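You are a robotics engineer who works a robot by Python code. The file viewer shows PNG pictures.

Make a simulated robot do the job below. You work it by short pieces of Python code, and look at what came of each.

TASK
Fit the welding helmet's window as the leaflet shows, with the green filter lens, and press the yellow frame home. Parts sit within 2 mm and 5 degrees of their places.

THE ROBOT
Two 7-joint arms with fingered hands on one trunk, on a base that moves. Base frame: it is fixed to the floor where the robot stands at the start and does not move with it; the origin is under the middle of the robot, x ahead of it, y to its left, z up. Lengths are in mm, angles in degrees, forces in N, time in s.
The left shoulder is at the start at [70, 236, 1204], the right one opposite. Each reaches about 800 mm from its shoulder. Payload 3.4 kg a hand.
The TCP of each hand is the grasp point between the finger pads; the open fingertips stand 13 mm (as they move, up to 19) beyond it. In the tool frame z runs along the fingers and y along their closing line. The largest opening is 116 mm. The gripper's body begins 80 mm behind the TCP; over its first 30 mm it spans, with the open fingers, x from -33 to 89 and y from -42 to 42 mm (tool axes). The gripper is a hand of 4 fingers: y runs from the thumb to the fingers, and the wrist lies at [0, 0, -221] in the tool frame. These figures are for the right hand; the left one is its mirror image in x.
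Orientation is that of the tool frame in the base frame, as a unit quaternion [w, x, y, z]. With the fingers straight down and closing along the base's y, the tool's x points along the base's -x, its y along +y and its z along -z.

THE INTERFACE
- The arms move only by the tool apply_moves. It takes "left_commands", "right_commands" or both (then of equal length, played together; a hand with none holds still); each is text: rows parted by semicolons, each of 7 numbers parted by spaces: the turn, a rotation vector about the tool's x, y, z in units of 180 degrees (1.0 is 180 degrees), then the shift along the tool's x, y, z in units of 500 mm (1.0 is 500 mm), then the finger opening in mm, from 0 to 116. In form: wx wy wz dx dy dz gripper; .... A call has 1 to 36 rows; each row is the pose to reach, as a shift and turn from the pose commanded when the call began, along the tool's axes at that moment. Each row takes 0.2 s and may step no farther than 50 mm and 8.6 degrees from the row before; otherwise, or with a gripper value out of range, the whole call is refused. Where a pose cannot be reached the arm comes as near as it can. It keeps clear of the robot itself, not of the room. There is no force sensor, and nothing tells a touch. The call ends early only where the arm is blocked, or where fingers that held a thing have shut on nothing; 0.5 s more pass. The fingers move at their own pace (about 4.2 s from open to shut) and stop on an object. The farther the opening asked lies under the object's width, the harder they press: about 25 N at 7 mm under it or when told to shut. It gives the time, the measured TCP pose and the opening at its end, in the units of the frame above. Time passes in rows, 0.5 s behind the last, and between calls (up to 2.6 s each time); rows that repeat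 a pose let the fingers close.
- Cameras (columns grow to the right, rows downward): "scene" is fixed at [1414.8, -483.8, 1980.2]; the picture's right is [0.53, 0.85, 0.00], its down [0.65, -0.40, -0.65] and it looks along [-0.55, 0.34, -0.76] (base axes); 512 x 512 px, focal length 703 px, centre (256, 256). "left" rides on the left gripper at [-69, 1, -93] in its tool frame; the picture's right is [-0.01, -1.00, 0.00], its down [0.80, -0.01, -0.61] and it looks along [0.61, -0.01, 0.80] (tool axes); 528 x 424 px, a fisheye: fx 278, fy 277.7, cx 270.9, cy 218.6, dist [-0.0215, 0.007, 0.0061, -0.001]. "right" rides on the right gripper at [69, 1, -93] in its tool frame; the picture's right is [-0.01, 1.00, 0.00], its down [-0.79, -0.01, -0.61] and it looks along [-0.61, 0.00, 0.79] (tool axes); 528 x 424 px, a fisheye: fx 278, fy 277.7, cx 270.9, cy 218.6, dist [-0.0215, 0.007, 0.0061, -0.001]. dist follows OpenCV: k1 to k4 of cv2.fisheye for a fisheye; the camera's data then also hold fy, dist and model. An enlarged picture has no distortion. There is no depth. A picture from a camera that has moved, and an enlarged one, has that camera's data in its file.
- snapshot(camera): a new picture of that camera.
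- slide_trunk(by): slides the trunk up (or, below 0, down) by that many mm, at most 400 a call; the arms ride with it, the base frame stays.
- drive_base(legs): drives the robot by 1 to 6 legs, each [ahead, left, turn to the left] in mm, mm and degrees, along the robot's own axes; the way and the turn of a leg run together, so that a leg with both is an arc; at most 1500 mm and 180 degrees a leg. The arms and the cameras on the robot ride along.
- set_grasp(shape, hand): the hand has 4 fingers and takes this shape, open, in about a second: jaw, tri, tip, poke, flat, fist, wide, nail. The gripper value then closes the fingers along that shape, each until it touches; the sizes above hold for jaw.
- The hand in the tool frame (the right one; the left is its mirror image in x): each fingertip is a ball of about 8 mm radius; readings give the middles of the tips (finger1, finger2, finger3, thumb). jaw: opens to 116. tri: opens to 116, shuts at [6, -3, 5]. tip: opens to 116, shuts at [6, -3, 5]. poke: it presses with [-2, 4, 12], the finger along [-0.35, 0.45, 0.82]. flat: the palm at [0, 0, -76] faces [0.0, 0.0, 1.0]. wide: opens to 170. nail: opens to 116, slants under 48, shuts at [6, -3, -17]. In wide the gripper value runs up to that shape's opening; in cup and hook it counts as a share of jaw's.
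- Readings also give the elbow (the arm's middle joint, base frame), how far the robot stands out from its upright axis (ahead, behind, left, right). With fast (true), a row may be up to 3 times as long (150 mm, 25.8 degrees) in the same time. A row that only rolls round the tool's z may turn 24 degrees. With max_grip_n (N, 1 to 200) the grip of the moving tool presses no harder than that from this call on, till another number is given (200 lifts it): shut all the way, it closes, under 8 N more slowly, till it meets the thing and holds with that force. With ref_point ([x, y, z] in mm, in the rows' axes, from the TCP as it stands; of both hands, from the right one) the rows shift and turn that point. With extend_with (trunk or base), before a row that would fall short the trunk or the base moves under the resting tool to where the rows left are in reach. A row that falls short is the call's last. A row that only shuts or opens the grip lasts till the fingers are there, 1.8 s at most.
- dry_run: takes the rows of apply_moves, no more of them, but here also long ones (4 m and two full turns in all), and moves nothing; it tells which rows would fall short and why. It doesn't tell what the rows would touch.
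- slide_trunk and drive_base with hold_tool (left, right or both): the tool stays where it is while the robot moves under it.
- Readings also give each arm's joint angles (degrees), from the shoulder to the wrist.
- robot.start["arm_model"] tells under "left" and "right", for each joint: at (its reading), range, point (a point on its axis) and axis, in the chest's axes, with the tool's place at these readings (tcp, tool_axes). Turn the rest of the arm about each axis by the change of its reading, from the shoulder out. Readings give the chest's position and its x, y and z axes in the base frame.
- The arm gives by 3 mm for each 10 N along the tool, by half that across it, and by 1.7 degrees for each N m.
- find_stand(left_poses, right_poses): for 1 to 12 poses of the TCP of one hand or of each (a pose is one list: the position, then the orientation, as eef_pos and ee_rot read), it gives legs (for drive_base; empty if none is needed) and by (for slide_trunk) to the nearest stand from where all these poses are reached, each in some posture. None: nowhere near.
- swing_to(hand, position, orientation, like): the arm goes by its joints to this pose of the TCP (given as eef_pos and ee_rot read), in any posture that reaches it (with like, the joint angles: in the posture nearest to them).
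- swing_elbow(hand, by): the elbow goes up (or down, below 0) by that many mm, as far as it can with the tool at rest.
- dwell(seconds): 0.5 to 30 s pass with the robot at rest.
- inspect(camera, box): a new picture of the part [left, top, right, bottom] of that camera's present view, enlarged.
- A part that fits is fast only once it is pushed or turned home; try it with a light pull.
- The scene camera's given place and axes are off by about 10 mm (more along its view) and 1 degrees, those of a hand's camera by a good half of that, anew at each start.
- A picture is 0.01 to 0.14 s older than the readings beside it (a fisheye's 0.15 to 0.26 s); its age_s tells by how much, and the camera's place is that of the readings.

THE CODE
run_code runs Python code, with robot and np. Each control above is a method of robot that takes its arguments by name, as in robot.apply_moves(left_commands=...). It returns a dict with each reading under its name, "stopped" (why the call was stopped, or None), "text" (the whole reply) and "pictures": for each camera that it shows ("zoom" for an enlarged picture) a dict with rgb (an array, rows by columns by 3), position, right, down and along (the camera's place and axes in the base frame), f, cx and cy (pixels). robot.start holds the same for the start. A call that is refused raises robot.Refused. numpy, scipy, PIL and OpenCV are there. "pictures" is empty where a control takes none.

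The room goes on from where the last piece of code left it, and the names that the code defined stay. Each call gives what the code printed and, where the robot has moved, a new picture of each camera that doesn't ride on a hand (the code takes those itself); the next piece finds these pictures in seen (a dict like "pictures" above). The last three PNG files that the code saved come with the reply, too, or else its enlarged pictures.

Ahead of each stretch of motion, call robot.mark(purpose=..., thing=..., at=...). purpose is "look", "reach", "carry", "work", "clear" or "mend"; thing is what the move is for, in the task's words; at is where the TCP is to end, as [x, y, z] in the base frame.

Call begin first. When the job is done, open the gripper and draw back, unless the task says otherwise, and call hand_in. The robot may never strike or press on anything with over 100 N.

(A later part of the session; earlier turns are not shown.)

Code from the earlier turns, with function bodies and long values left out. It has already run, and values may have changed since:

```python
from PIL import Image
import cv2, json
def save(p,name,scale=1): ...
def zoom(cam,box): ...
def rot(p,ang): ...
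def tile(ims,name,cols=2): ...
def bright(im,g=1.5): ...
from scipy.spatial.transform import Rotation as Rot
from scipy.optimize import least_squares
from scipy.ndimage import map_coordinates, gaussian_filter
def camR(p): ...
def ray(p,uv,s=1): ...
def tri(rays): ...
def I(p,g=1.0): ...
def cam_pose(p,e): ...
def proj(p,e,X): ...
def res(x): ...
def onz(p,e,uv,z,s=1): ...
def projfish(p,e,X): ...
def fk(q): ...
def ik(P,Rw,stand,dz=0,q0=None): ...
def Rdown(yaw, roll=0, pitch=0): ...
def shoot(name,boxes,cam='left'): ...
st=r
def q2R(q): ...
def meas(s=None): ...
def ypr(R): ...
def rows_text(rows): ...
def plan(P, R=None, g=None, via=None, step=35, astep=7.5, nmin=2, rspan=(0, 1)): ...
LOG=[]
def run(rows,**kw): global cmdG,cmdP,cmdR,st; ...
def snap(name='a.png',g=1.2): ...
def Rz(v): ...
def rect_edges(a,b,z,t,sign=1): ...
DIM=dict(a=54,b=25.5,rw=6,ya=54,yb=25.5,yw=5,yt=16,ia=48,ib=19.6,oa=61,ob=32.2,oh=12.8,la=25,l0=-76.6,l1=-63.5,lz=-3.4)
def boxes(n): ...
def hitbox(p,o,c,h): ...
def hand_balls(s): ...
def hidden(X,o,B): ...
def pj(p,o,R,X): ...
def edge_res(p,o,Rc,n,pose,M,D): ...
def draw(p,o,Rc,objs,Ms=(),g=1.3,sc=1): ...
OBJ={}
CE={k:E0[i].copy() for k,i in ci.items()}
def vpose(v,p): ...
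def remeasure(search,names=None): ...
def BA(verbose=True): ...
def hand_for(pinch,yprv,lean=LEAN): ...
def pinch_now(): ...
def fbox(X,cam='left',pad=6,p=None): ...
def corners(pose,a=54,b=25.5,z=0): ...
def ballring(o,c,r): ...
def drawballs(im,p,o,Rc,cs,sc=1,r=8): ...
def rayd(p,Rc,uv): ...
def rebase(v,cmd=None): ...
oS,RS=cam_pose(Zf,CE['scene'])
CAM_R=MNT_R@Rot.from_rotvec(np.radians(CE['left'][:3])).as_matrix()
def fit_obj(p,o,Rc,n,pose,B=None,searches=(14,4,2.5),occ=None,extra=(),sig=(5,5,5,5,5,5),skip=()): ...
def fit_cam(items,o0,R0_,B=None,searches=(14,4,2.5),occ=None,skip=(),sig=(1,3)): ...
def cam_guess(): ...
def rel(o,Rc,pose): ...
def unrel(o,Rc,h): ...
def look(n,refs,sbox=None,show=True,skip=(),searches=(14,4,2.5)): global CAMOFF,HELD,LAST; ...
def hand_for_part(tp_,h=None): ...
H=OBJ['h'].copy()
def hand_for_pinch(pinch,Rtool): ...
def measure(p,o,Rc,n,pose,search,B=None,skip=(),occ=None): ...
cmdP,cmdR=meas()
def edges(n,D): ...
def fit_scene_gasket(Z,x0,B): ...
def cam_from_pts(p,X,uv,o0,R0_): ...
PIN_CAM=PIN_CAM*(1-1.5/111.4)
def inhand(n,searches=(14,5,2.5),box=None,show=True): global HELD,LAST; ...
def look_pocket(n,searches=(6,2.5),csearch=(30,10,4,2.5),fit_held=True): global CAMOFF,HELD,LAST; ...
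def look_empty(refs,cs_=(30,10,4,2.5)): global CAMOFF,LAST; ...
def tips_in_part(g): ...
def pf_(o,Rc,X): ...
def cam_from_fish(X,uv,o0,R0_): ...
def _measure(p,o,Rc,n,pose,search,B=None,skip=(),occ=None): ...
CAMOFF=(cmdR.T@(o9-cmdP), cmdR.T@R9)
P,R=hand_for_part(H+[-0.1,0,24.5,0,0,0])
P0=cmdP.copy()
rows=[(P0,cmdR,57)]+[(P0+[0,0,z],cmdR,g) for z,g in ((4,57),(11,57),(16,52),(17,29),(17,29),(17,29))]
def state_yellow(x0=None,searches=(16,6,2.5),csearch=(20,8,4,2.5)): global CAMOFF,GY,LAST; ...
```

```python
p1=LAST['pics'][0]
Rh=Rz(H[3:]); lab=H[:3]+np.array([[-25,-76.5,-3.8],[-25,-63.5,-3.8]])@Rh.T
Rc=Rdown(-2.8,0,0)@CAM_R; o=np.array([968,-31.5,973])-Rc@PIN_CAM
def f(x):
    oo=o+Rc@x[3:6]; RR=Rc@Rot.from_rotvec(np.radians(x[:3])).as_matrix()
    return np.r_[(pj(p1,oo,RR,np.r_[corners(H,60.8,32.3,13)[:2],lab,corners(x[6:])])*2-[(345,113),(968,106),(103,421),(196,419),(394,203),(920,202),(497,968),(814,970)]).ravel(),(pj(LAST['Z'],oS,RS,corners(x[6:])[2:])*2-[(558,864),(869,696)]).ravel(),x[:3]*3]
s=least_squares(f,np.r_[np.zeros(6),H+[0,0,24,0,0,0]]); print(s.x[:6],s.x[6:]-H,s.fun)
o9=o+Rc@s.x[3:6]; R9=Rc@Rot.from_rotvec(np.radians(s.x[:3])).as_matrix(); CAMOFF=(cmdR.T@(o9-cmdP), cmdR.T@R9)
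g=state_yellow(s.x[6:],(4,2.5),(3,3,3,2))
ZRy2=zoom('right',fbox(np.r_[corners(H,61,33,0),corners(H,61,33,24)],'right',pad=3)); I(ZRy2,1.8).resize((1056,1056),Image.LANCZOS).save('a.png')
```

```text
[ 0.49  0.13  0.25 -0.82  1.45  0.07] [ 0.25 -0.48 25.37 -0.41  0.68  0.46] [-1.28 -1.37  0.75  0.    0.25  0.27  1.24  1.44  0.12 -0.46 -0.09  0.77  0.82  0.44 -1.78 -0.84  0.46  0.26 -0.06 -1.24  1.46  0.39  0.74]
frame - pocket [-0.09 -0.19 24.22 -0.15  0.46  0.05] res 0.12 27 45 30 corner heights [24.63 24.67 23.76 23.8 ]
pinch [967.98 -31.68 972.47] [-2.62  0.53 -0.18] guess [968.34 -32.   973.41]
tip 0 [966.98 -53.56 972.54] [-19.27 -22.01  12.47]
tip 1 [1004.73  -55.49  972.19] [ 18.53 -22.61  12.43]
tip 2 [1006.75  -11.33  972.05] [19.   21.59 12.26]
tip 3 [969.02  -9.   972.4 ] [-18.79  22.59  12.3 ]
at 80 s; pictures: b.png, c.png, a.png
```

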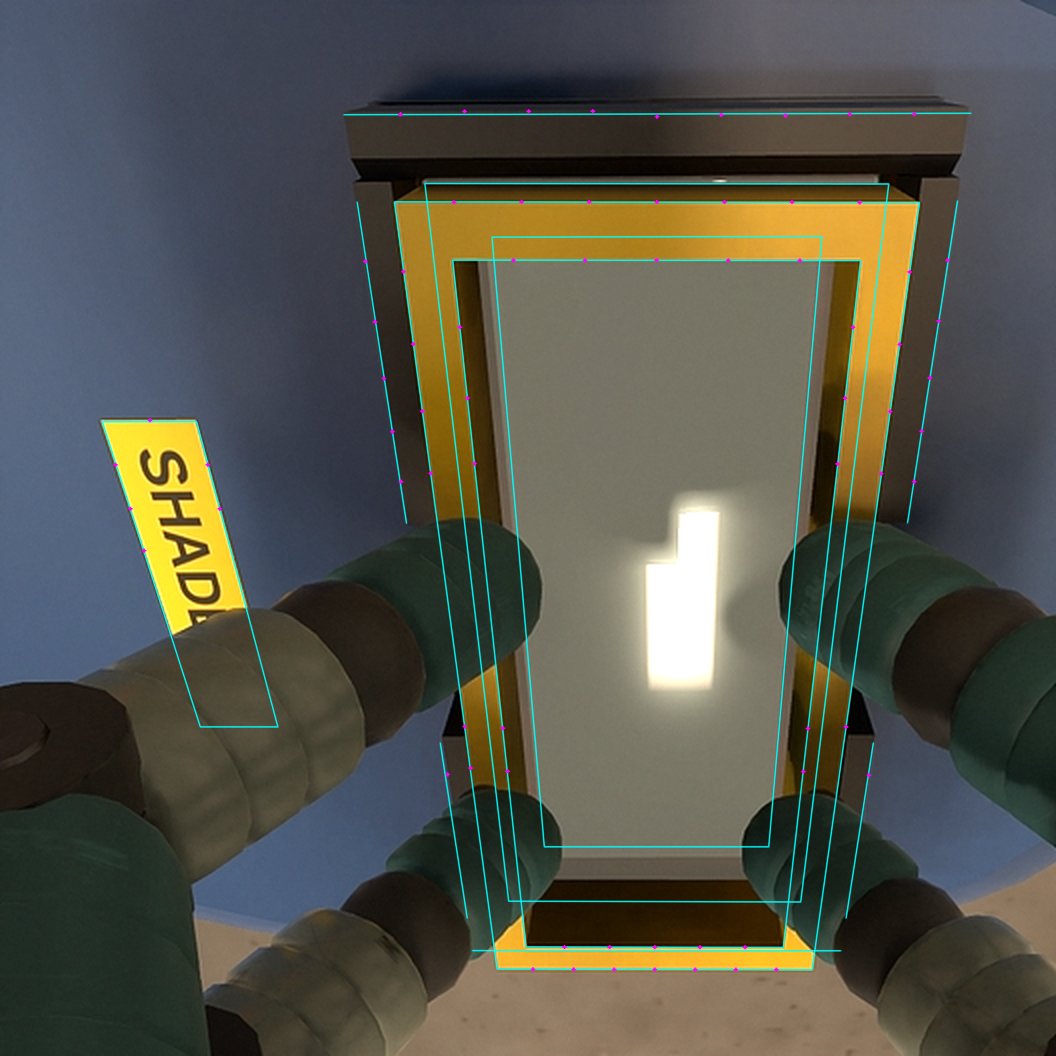

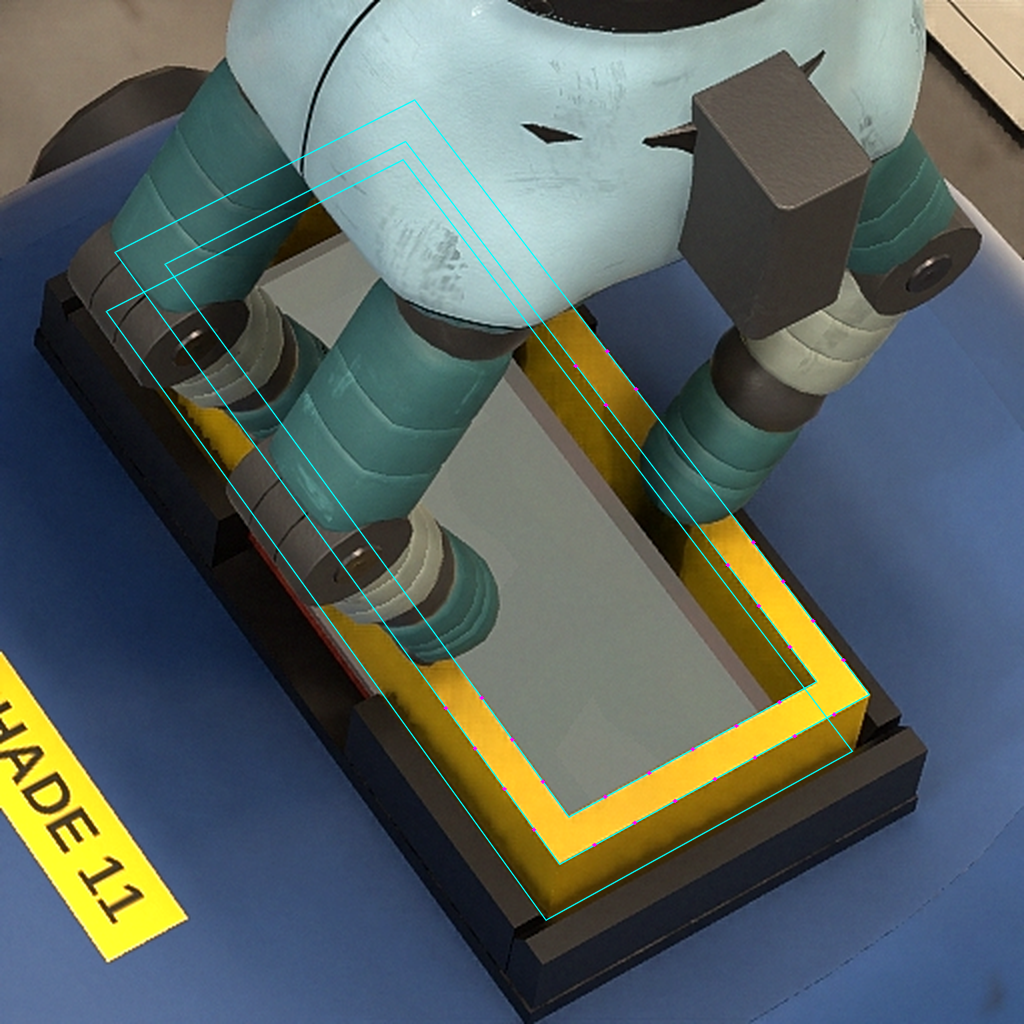

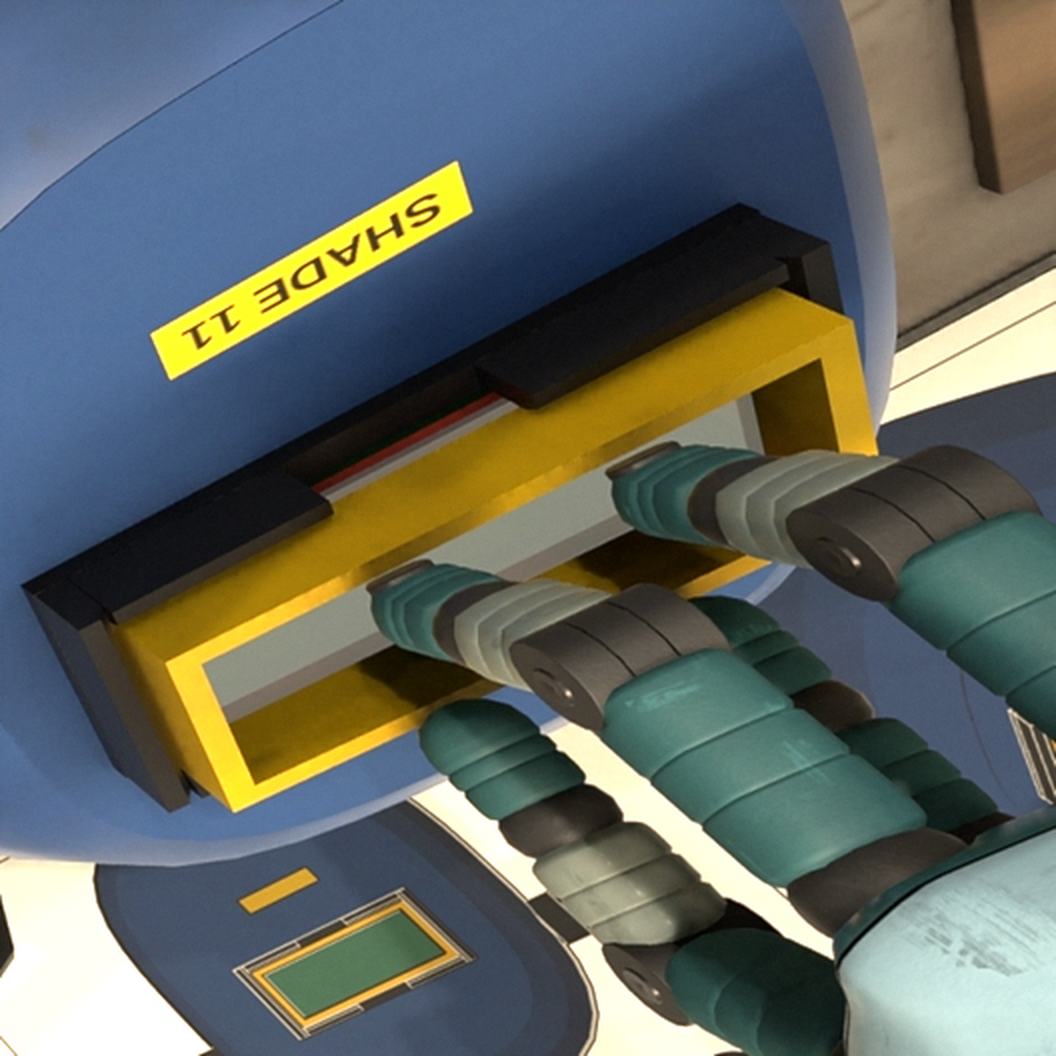

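```python
P0=cmdP.copy(); CAM_FREE=CAMOFF
rows=[(P0-[0,0,z],cmdR,29) for z in (2,4,6,8,10,12,14,14.5,14.5)]
r=run(rows)
def seed_cam():
    global CAMOFF
    P,R=meas(); Pm,Rm=meas(ST_FREE); o=P+R@(Rm.T@(O_FREE-Pm)); Rc=R@Rm.T@R_FREE; CAMOFF=(cmdR.T@(o-cmdP), cmdR.T@Rc)
ST_FREE=LOG[-2][3]; O_FREE,R_FREE=LAST['o'],LAST['R']
def side_views():
    Z=zoom('scene',[314,360,400,446]); B=hand_balls(st)
    g,M,e=fit_obj(Z,oS,RS,'y',H+[0,0,23.3,0,0,0],B,searches=(8,2.5),sig=(.02,1,3,1,.02,.02),skip=(8,9,10,11)); print('scene only',g-H,e,len(M[0]))
    draw(Z,oS,RS,[('y',H+[0,0,22.5,0,0,0])],M,1.9,2).save('c.png')
    p=zoom('right',fbox(np.r_[corners(H,61,33,0),corners(H,61,33,24)],'right',pad=3)); I(p,1.8).resize((1056,1056),Image.LANCZOS).save('b.png')
F=snap(); side_views()
```

```text
t 82.4 stopped None | cmd [986.72 -35.29 965.15] [-2.98 -0.13  0.14] | meas [988.1 -33.9 974.2] [-2.86  0.12  0.34] gap 30.4
 tips [[-18.9, 21.9, 4.0], [19.8, 21.8, 4.4], [18.6, -22.8, 3.7], [-19.4, -23.1, 4.2]] q [85.3, 34.1, -82.6, 65.2, -95.8, 92.6, 72.8] chest [739.9, -616.6, 1201.0]
scene only [ 0.   -0.04 23.17 -0.37  0.    0.  ] 0.08 27
at 82 s; pictures: scene, a.png, c.png, b.png
```

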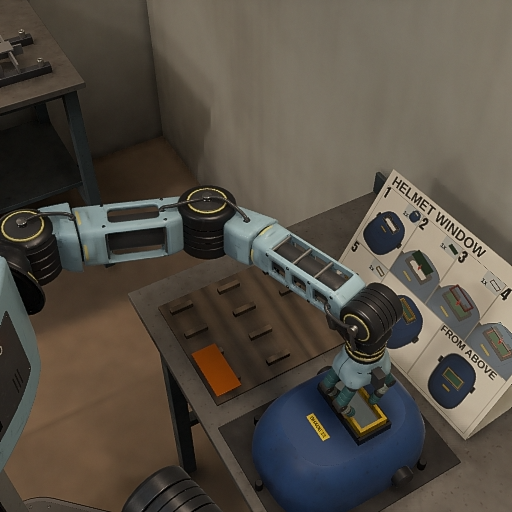

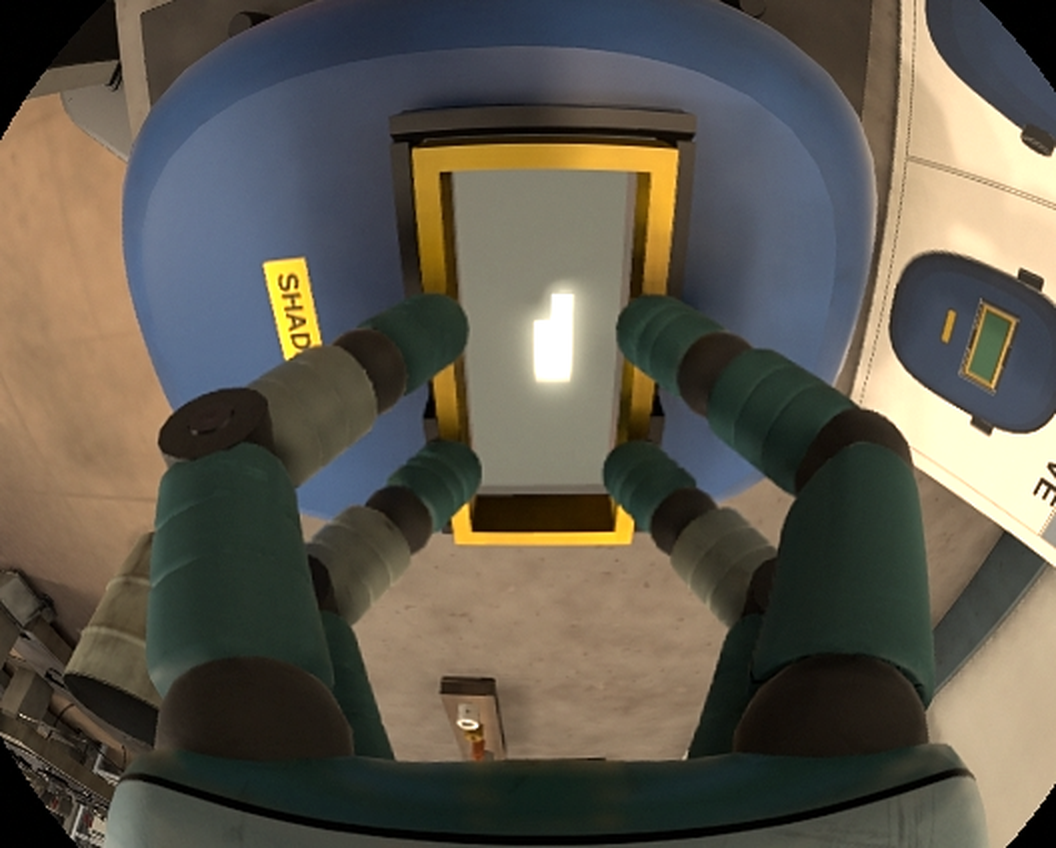

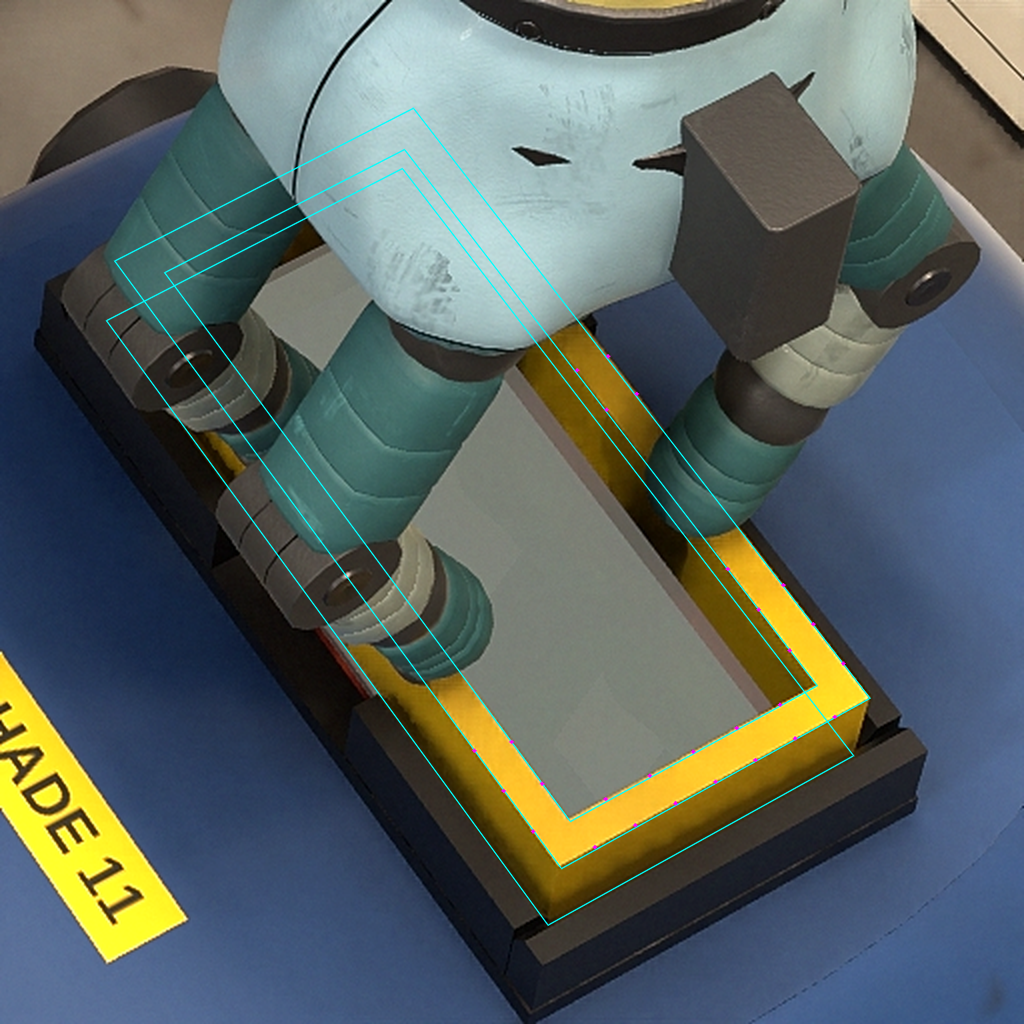

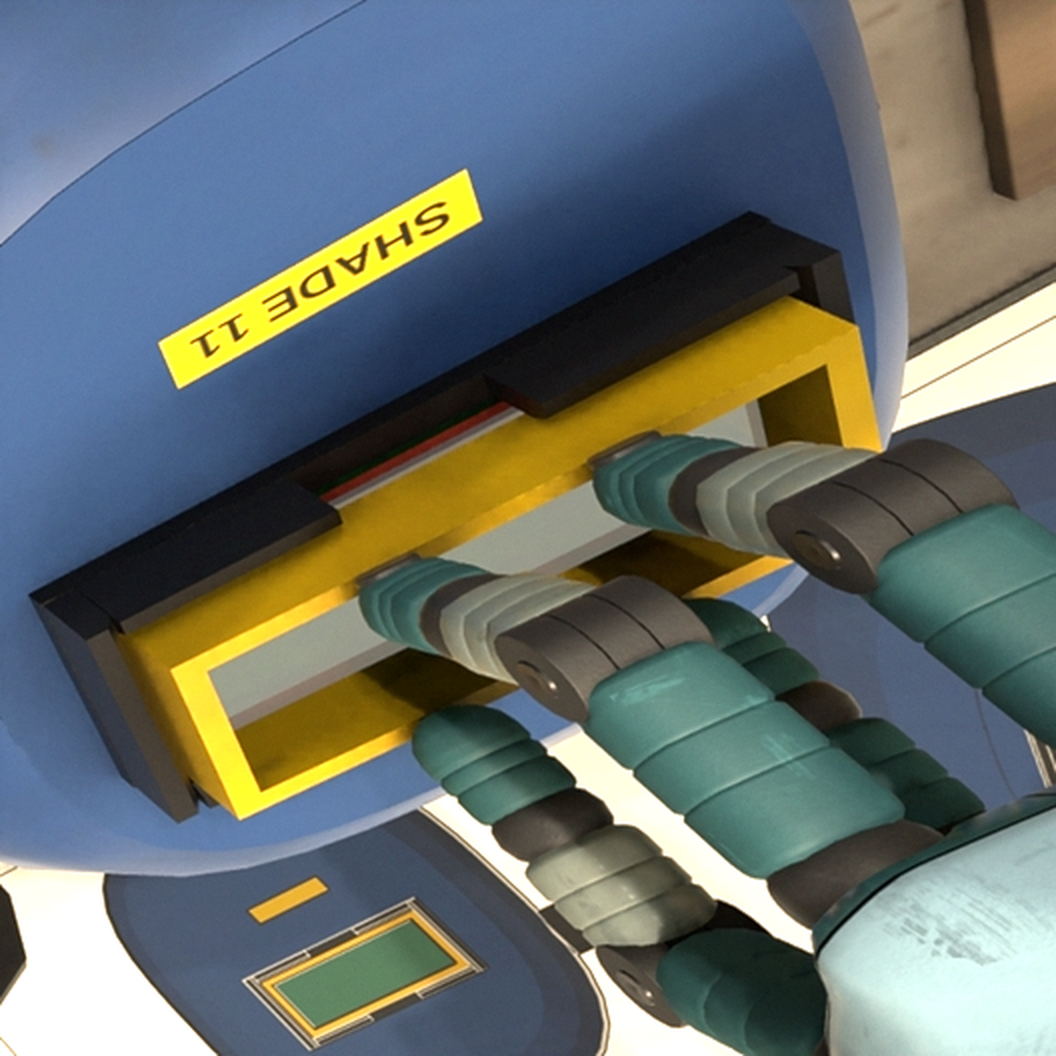

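```python
def right_view():
    Rf=robot.snapshot(camera='right')['pictures']['right']
    p=zoom('right',fbox(np.r_[corners(H,61,33,0),corners(H,61,33,24)],'right',pad=-6,p=Rf)); return p
HPTS=np.array([[25,-76.5,-3.8],[25,-63.5,-3.8],[-25,-76.5,-3.8],[-25,-63.5,-3.8]])
def measure_frame(show=True,g0=None,use_hand=False):
    B=hand_balls(st); p=right_view(); o,Rc=cam_pose(p,CE['right']); g0=H+[0,0,23,0,0,0] if g0 is None else g0
    # centre on the label
    im=p['rgb'].astype(int); m=((im[...,0]>im[...,2]+50)&(im[...,1]>im[...,2]+40)).astype(np.uint8); m=cv2.morphologyEx(m,cv2.MORPH_CLOSE,np.ones((7,7)))
    n,lab_,stt,cen=cv2.connectedComponentsWithStats(m); q=pj(p,o,Rc,H[:3]+HPTS@Rz(H[3:]).T).mean(0)
    k=min([i for i in range(1,n) if stt[i,4]>1000],key=lambda i:np.linalg.norm(cen[i]-q))
    Rc=Rot.align_vectors(rayd(p,Rc,q),rayd(p,Rc,cen[k]+.5))[0].as_matrix()@Rc
    def occ(X,oo,g=g0):
        Ro=Rz(g[3:]); return hitbox(Ro.T@(X-g[:3]),Ro.T@(oo-g[:3]),(0,0,-8),np.array([54.7,26.2,8.5]))
    o,Rc,Ms,e=fit_cam([(p,'h')],o,Rc,B,searches=(5,3,2),occ=occ,skip=(0,1,2,3),sig=(.5,2))
    Z=zoom('scene',[312,360,398,446])
    g,Mg,e2=fit_obj(p,o,Rc,'y',g0,B,searches=(6,3,2),extra=[(Z,oS,RS,B,None)],skip=(8,9,10,11))
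    print('frame - pocket',g-H,e,e2,[len(M) for M in Ms+Mg],'corner heights',corners(g)[:,2]-H[2])
    draw(p,o,Rc,[('h',OBJ['h']),('y',g)],Ms+Mg[:1],1.8,2).save('b.png'); return g,p,o,Rc
g,p,o,Rc=measure_frame()
Rf=robot.snapshot(camera='right')['pictures']['right']; u=projfish(Rf,CE['right'],H[:3]+[0,-25,7])[0][0]
I(zoom('right',[u[0]-9,u[1]-9,u[0]+9,u[1]+9]),2.2).resize((1056,1056),Image.LANCZOS).save('a.png')
```

```text
frame - pocket [ 0.1  -0.2  23.48 -0.34  0.    0.07] 0.2 0.17 [31, 30, 27] corner heights [23.45 23.51 23.45 23.51]
at 82 s; pictures: b.png, a.png
```

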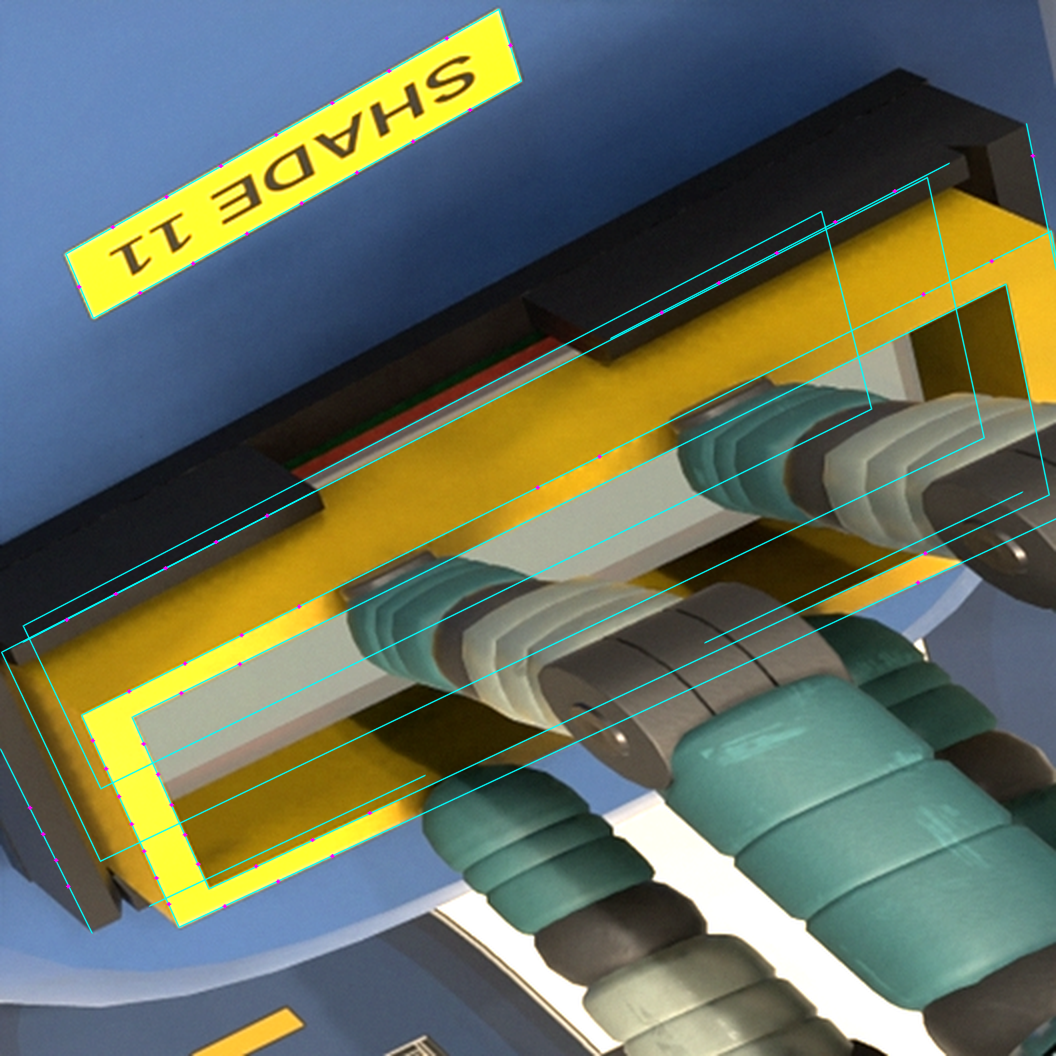

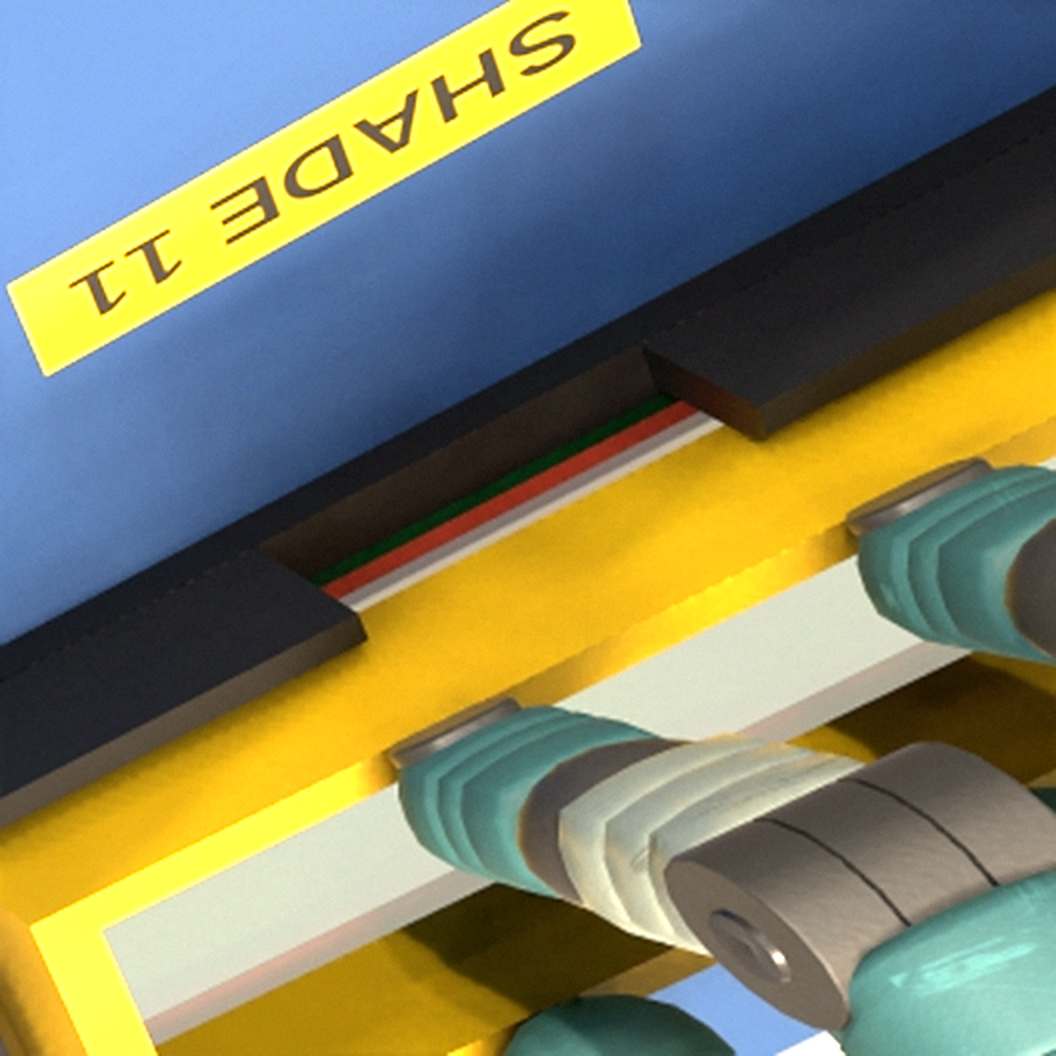

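```python
rows=[(P0-[0,0,z],cmdR,25) for z in (15.5,17,18.5,19.5,19.5)]
r=run(rows); F=snap()
g,p,o,Rc=measure_frame()
def notch(name='c.png'):
    Rf=robot.snapshot(camera='right')['pictures']['right']; u=projfish(Rf,CE['right'],H[:3]+[0,-25,7])[0][0]
    I(zoom('right',[u[0]-9,u[1]-9,u[0]+9,u[1]+9]),2.2).resize((1056,1056),Image.LANCZOS).save(name)
notch()
```

```text
t 83.8 stopped stopped in row 2 (left hand): the held thing left the tool; the commanded pose is now the measured one | cmd [986.72 -35.29 960.15] [-2.98 -0.13  0.14] | meas [988.2 -33.6 966.4] [-2.86  0.11 -0.12] gap 19.9
 tips [[-18.7, 13.5, 1.2], [19.1, 12.1, 1.6], [19.2, -14.9, 3.0], [-18.5, -15.0, 2.7]] q [84.7, 34.2, -82.7, 65.4, -95.8, 92.0, 72.9] chest [741.3, -615.3, 1200.6]
t: 83.8
left_eef_pos: [988.2, -33.6, 966.4]
left_ee_rot: [0.001, 1.0, -0.025, -0.001]
left_finger_gap: 19.9
left_shape: tip
left_fingertips: [[-18.7, 13.5, 1.2], [19.1, 12.1, 1.6], [19.2, -14.9, 3.0], [-18.5, -15.0, 2.7]]
left_joint angles: [84.7, 34.2, -82.7, 65.4, -95.8, 92.0, 72.9]
left_elbow: [699.4, -137.2, 1180.4]
right_eef_pos: [1188.6, -424.4, 1192.9]
right_ee_rot: [0.0, -0.384, 0.923, 0.0]
right_finger_gap: 116.1
right_shape: jaw
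right_fingertips: [[18.8, 66.1, 4.6], [-19.0, 66.1, 5.0], [-18.9, -65.8, 4.8], [18.9, -66.1, 5.2]]
right_joint angles: [107.3, 41.0, -74.1, 92.7, 105.8, -115.9, -32.9]
right_elbow: [1218.8, -692.5, 1273.2]
left joints allow a turn about the tool's z of: [240.0, -100.0]
trunk travel left (down, up): [-707.0, 233.0]
robot x, y, heading: [737.3, -615.0, 45.3]
stands out: [650.0, 263.0, 432.0, 468.0]
chest position: [741.3, -615.3, 1200.6]
chest axes: [[0.705, 0.7092, -0.0021], [-0.7092, 0.705, 0.0006], [0.0019, 0.0011, 1.0]]
stopped in row 2 (left hand): the held thing left the tool; the commanded pose is now the measured one
frame - pocket [-0.16  0.71 22.83 -0.49 -0.05  0.15] 0.16 0.14 [29, 24, 24] corner heights [22.72 22.85 22.8  22.94]
at 84 s; pictures: scene, a.png, b.png, c.png
```

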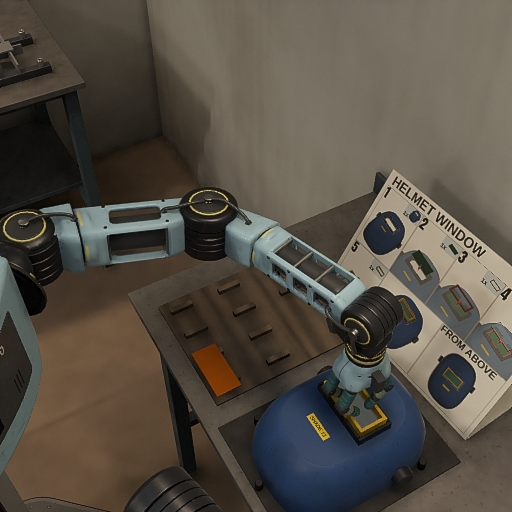

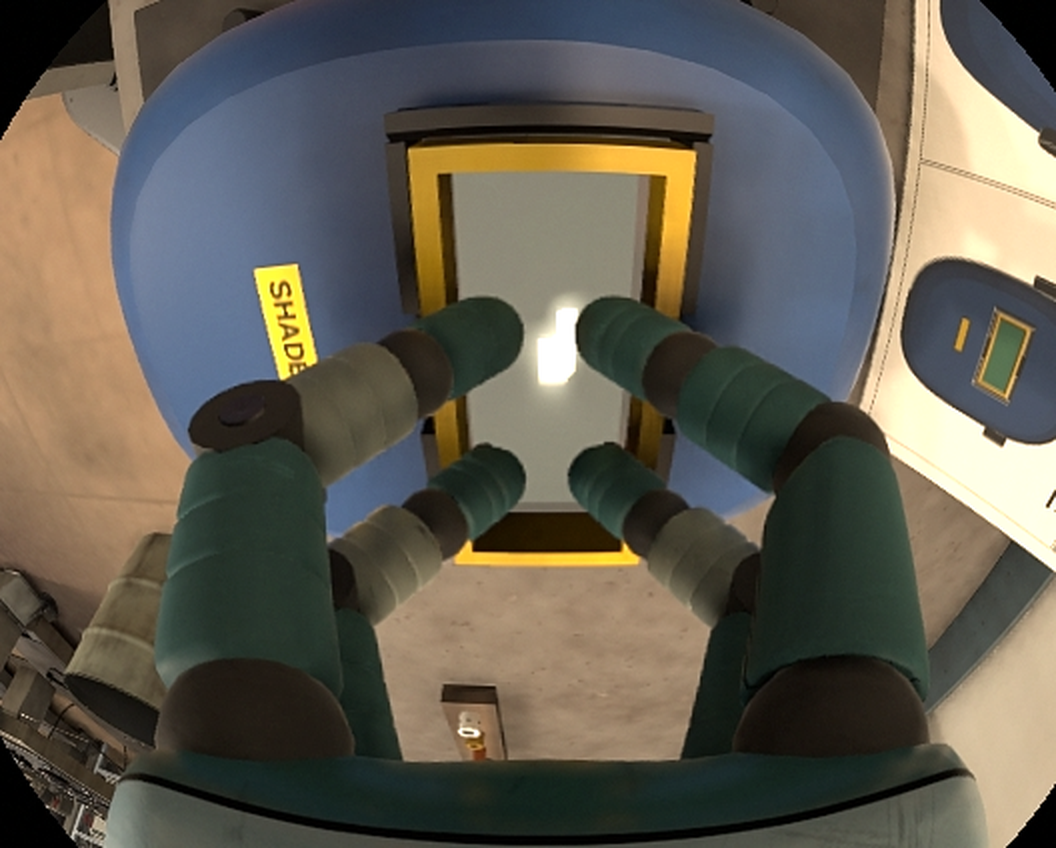

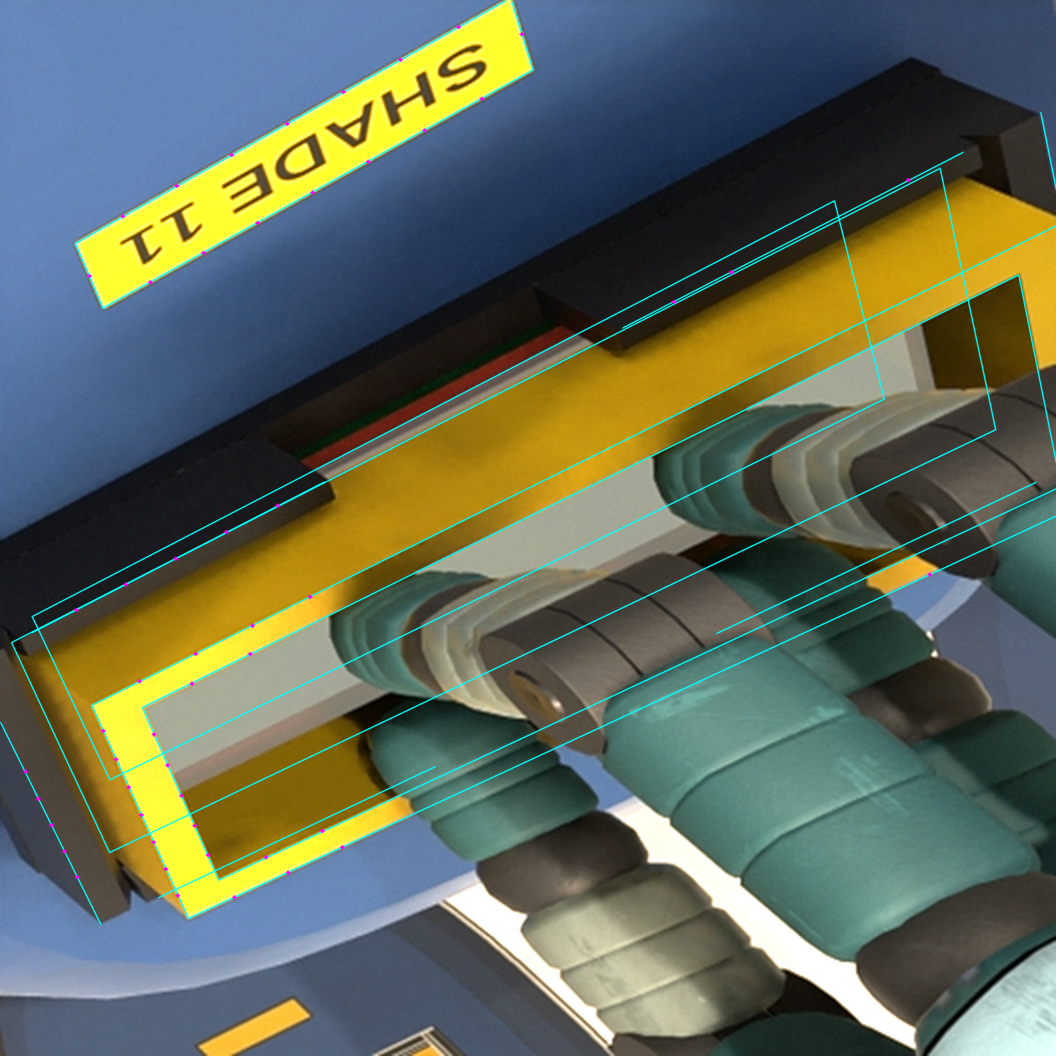

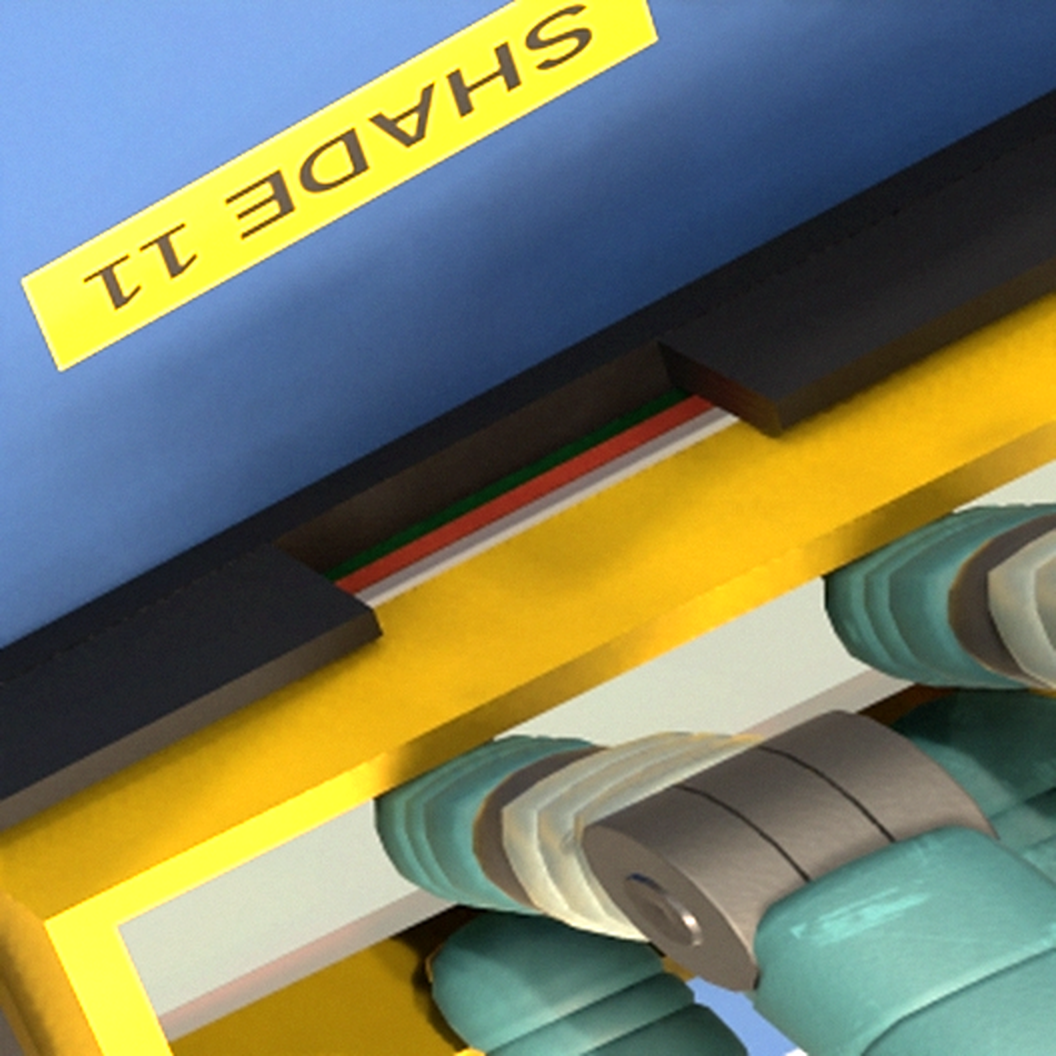

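```python
cmdP,cmdR=meas(); seed_cam()
F=robot.snapshot(camera='left')['pictures']['left']; print(F['position'],F['age_s'])
o9,R9=cam_from_fish(np.r_[corners(H,60.8,32.3,13)[:2],lab],[(385,114),(714,114),(254,268),(298,265)],*cam_guess())
CAMOFF=(cmdR.T@(o9-cmdP), cmdR.T@R9)
f=lambda x: np.r_[(pf_(o9,R9,corners(x))-[(408,149),(697,151),(455,563),(638,564)]).ravel(),x[4:]*3]
s=least_squares(f,g); print(s.x-H,s.fun)
g=state_yellow(s.x,(5,2.5),(4,3,3,2))
print(robot.dry_run(left_commands='0 0 0 0 0 0 25')['text'])
Zc=zoom('scene',[300,360,398,456]); g_,M_,e=fit_obj(Zc,oS,RS,'h',OBJ['h'],hand_balls(st),searches=(6,2),sig=(5,5,.02,3,.02,.02),skip=(0,1,2,3)); print('helmet moved',g_-OBJ['h'],e)
```

```text
[ 918.9  -30.  1060.2] 0.224
[ 0.14  0.29  0.33 -0.76  1.31 -1.06] [-0.73 -0.62  0.13  0.57  0.87  1.02 -0.13 -1.    0.29  0.59  0.65]
[ 0.02 -0.04 23.89 -0.4   0.6   0.12] [ 0.73 -0.99 -1.06  0.3   0.52  1.1  -0.25  0.07  1.8   0.36]
frame - pocket [-0.3   0.38 23.09  0.    0.44 -0.11] res 0.14 26 44 26 corner heights [23.55 23.45 22.72 22.62]
pinch [969.13 -32.68 959.62] [-2.33  0.44 -0.28] guess [969.55 -32.9  960.69]
tip 0 [968.58 -46.17 959.68] [-17.63 -15.09   0.72]
tip 1 [1006.41  -46.31  959.38] [ 20.18 -14.     0.71]
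tip 2 [1007.5   -19.33  959.25] [20.4  13.    0.63]
tip 3 [969.74 -17.69 959.54] [-17.4   13.41   0.63]
every row is in reach
left fingertips at the last pose, as now bent (base frame): [[969.0, -45.0, 963.0], [1007.0, -46.0, 963.0], [1008.0, -19.0, 962.0], [970.0, -17.0, 962.0]]
helmet moved [-0.    0.48  0.   -0.09  0.    0.  ] 0.06
at 84 s; pictures: scene, a.png, b.png, c.png
```

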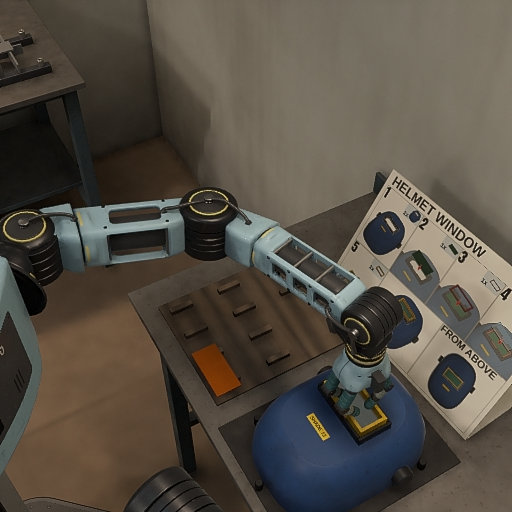

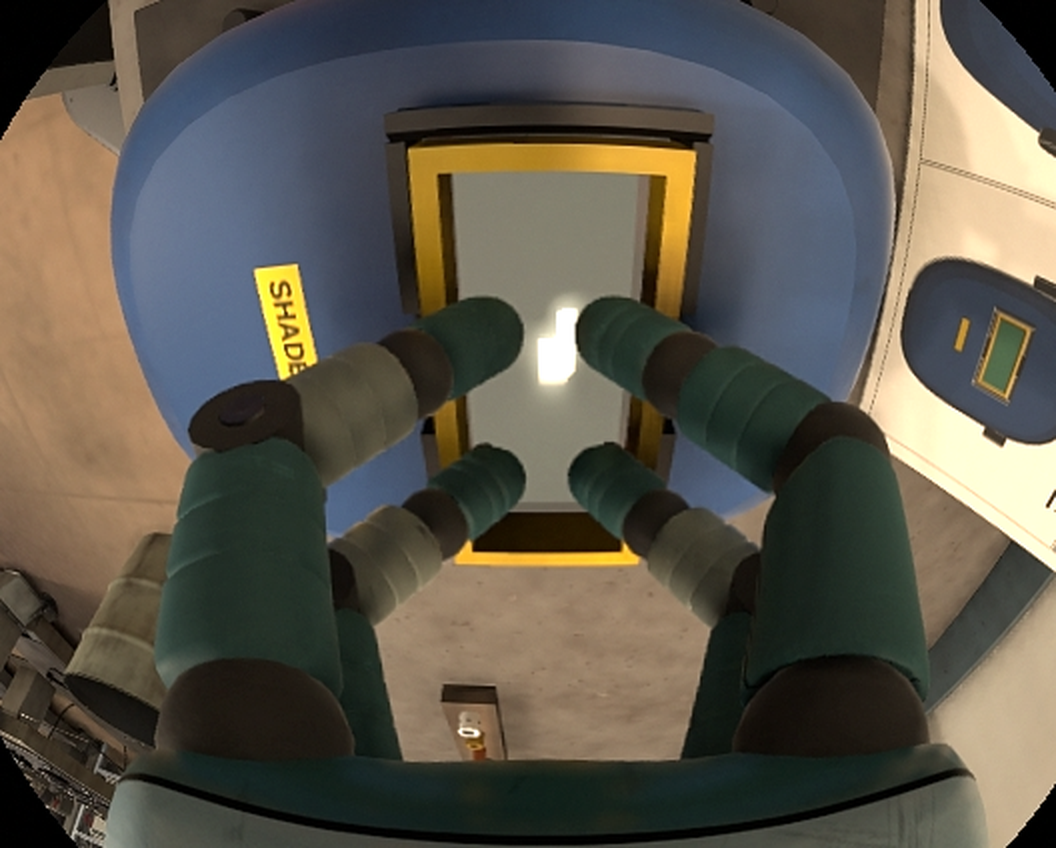

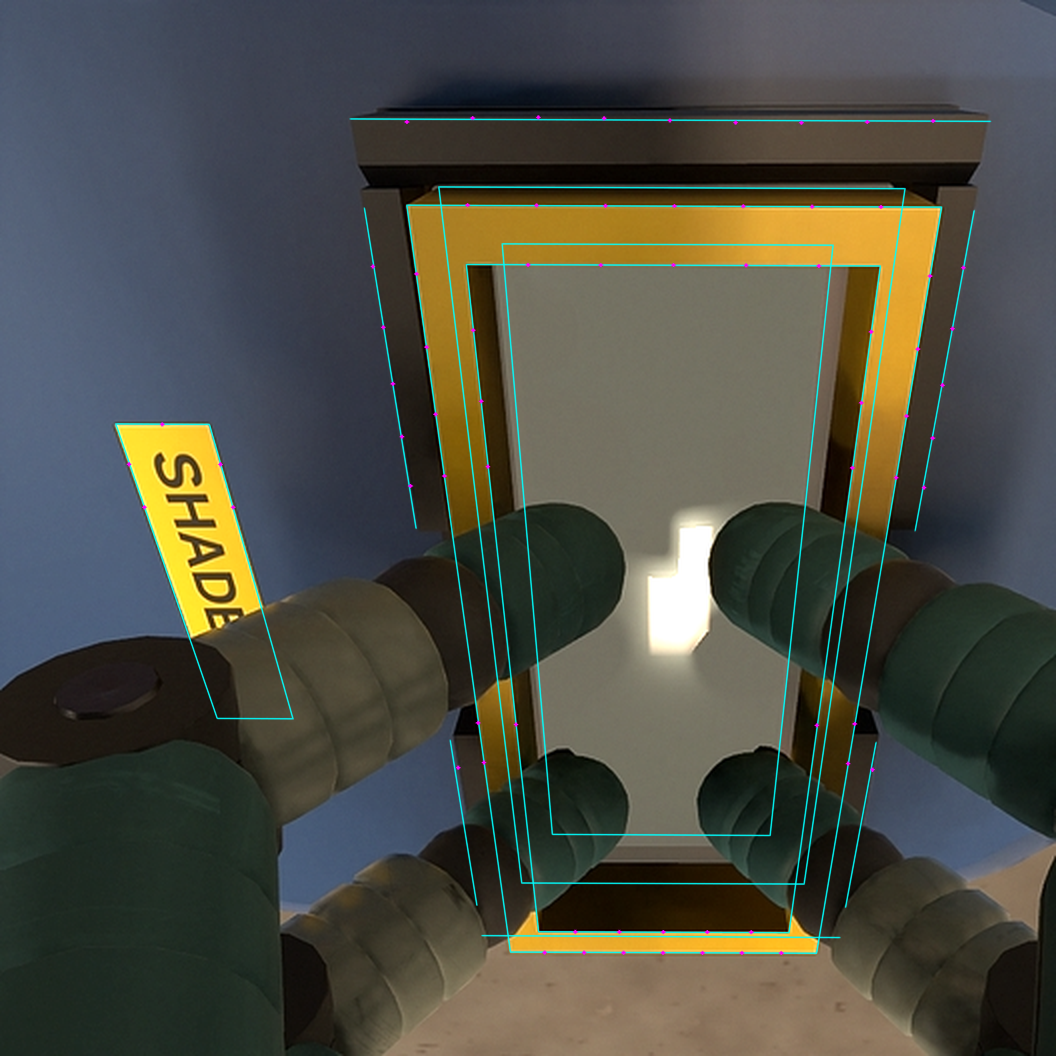

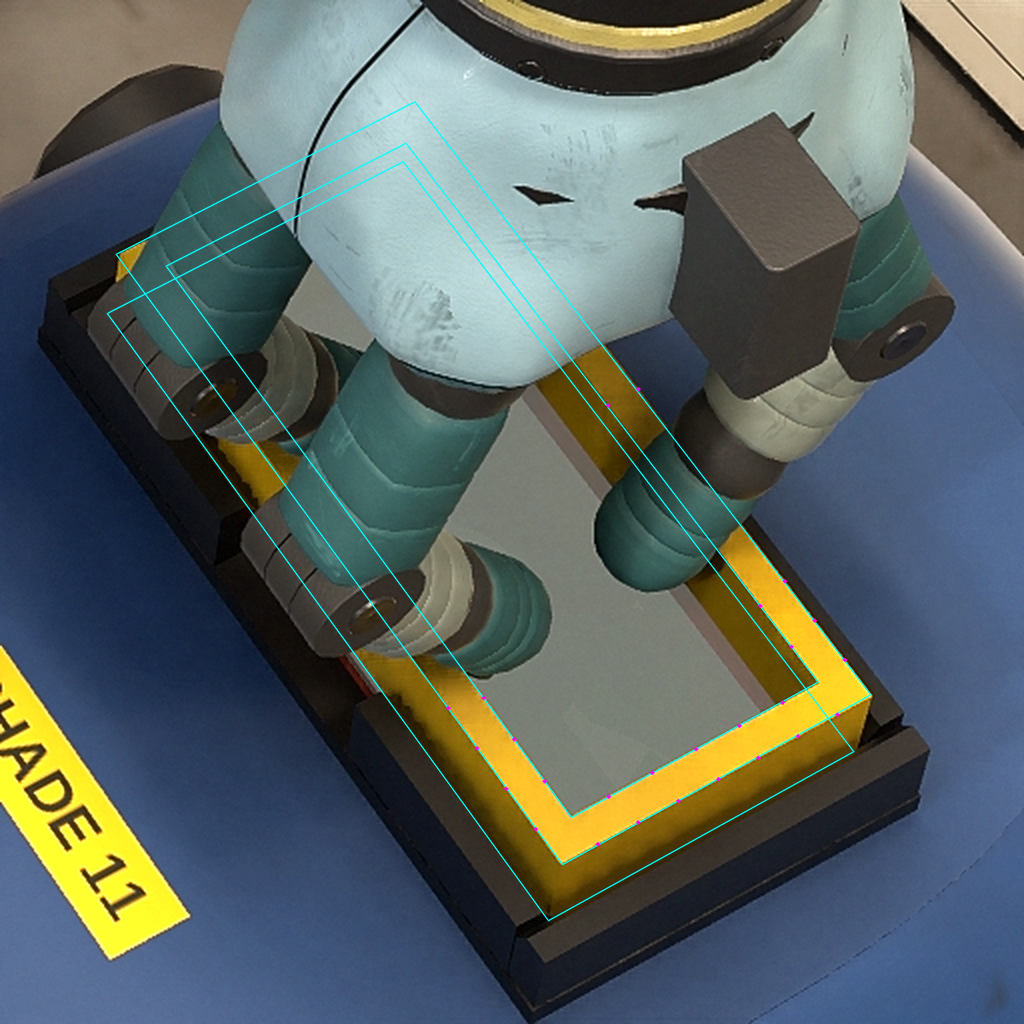

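```python
H_OLD=H.copy(); OBJ['h']=g_.copy(); H=g_.copy(); H[4:]=0
g,p,o,Rc=measure_frame()
def strip(p,o,Rc):
    # colour profile up the frame's near face (y=-25.5) through the notch
    zs=np.arange(-6,28,0.1); xs=np.linspace(-4,10,30); Rh=Rz(H[3:])
    pr=[]
    for z in zs:
        q=pj(p,o,Rc,H[:3]+np.array([[x,-25.5,z] for x in xs])@Rh.T)-.5
        pr.append([map_coordinates(p['rgb'][...,c].astype(float),[q[:,1],q[:,0]],order=1).mean() for c in range(3)])
    pr=np.array(pr); gd=np.linalg.norm(np.gradient(pr,axis=0),axis=1)
    from scipy.signal import find_peaks
    k=find_peaks(gd,height=0.8,distance=5)[0]; print([(round(float(zs[i]),1),round(float(gd[i]),1)) for i in k])
strip(p,o,Rc)
_rv=right_view
right_view=lambda: ZRy2
gb,pb,ob,Rb=measure_frame(g0=H+[0,0,24,0,0,0]); strip(pb,ob,Rb)
right_view=_rv
I(zoom('left',[462,135,528,215]),1.0).resize((1056,1056),Image.LANCZOS).save('a.png')
Rf=robot.snapshot(camera='right')['pictures']['right']; I(Rf,1.3).resize((1056,848),Image.LANCZOS).save('b.png')
I(zoom('left',[455,10,528,90]),1.0).resize((1056,1056),Image.LANCZOS).save('c.png')
```

```text
frame - pocket [ 0.01 -0.01 23.39 -0.4   0.04  0.1 ] 0.18 0.12 [30, 24, 24] corner heights [23.39 23.48 23.31 23.4 ]
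[(0.4, 1.3), (2.2, 7.7), (4.7, 7.9), (5.3, 1.1), (6.1, 8.0), (7.2, 7.1), (23.2, 1.1), (27.2, 9.0)]
frame - pocket [ 0.41 -0.69 24.93 -0.31  0.2   0.08] 0.16 0.2 [32, 24, 24] corner heights [25.08 25.15 24.7  24.77]
[(2.4, 4.5), (4.6, 4.4), (6.1, 5.4), (8.3, 3.8)]
at 84 s; pictures: a.png, b.png, c.png
```

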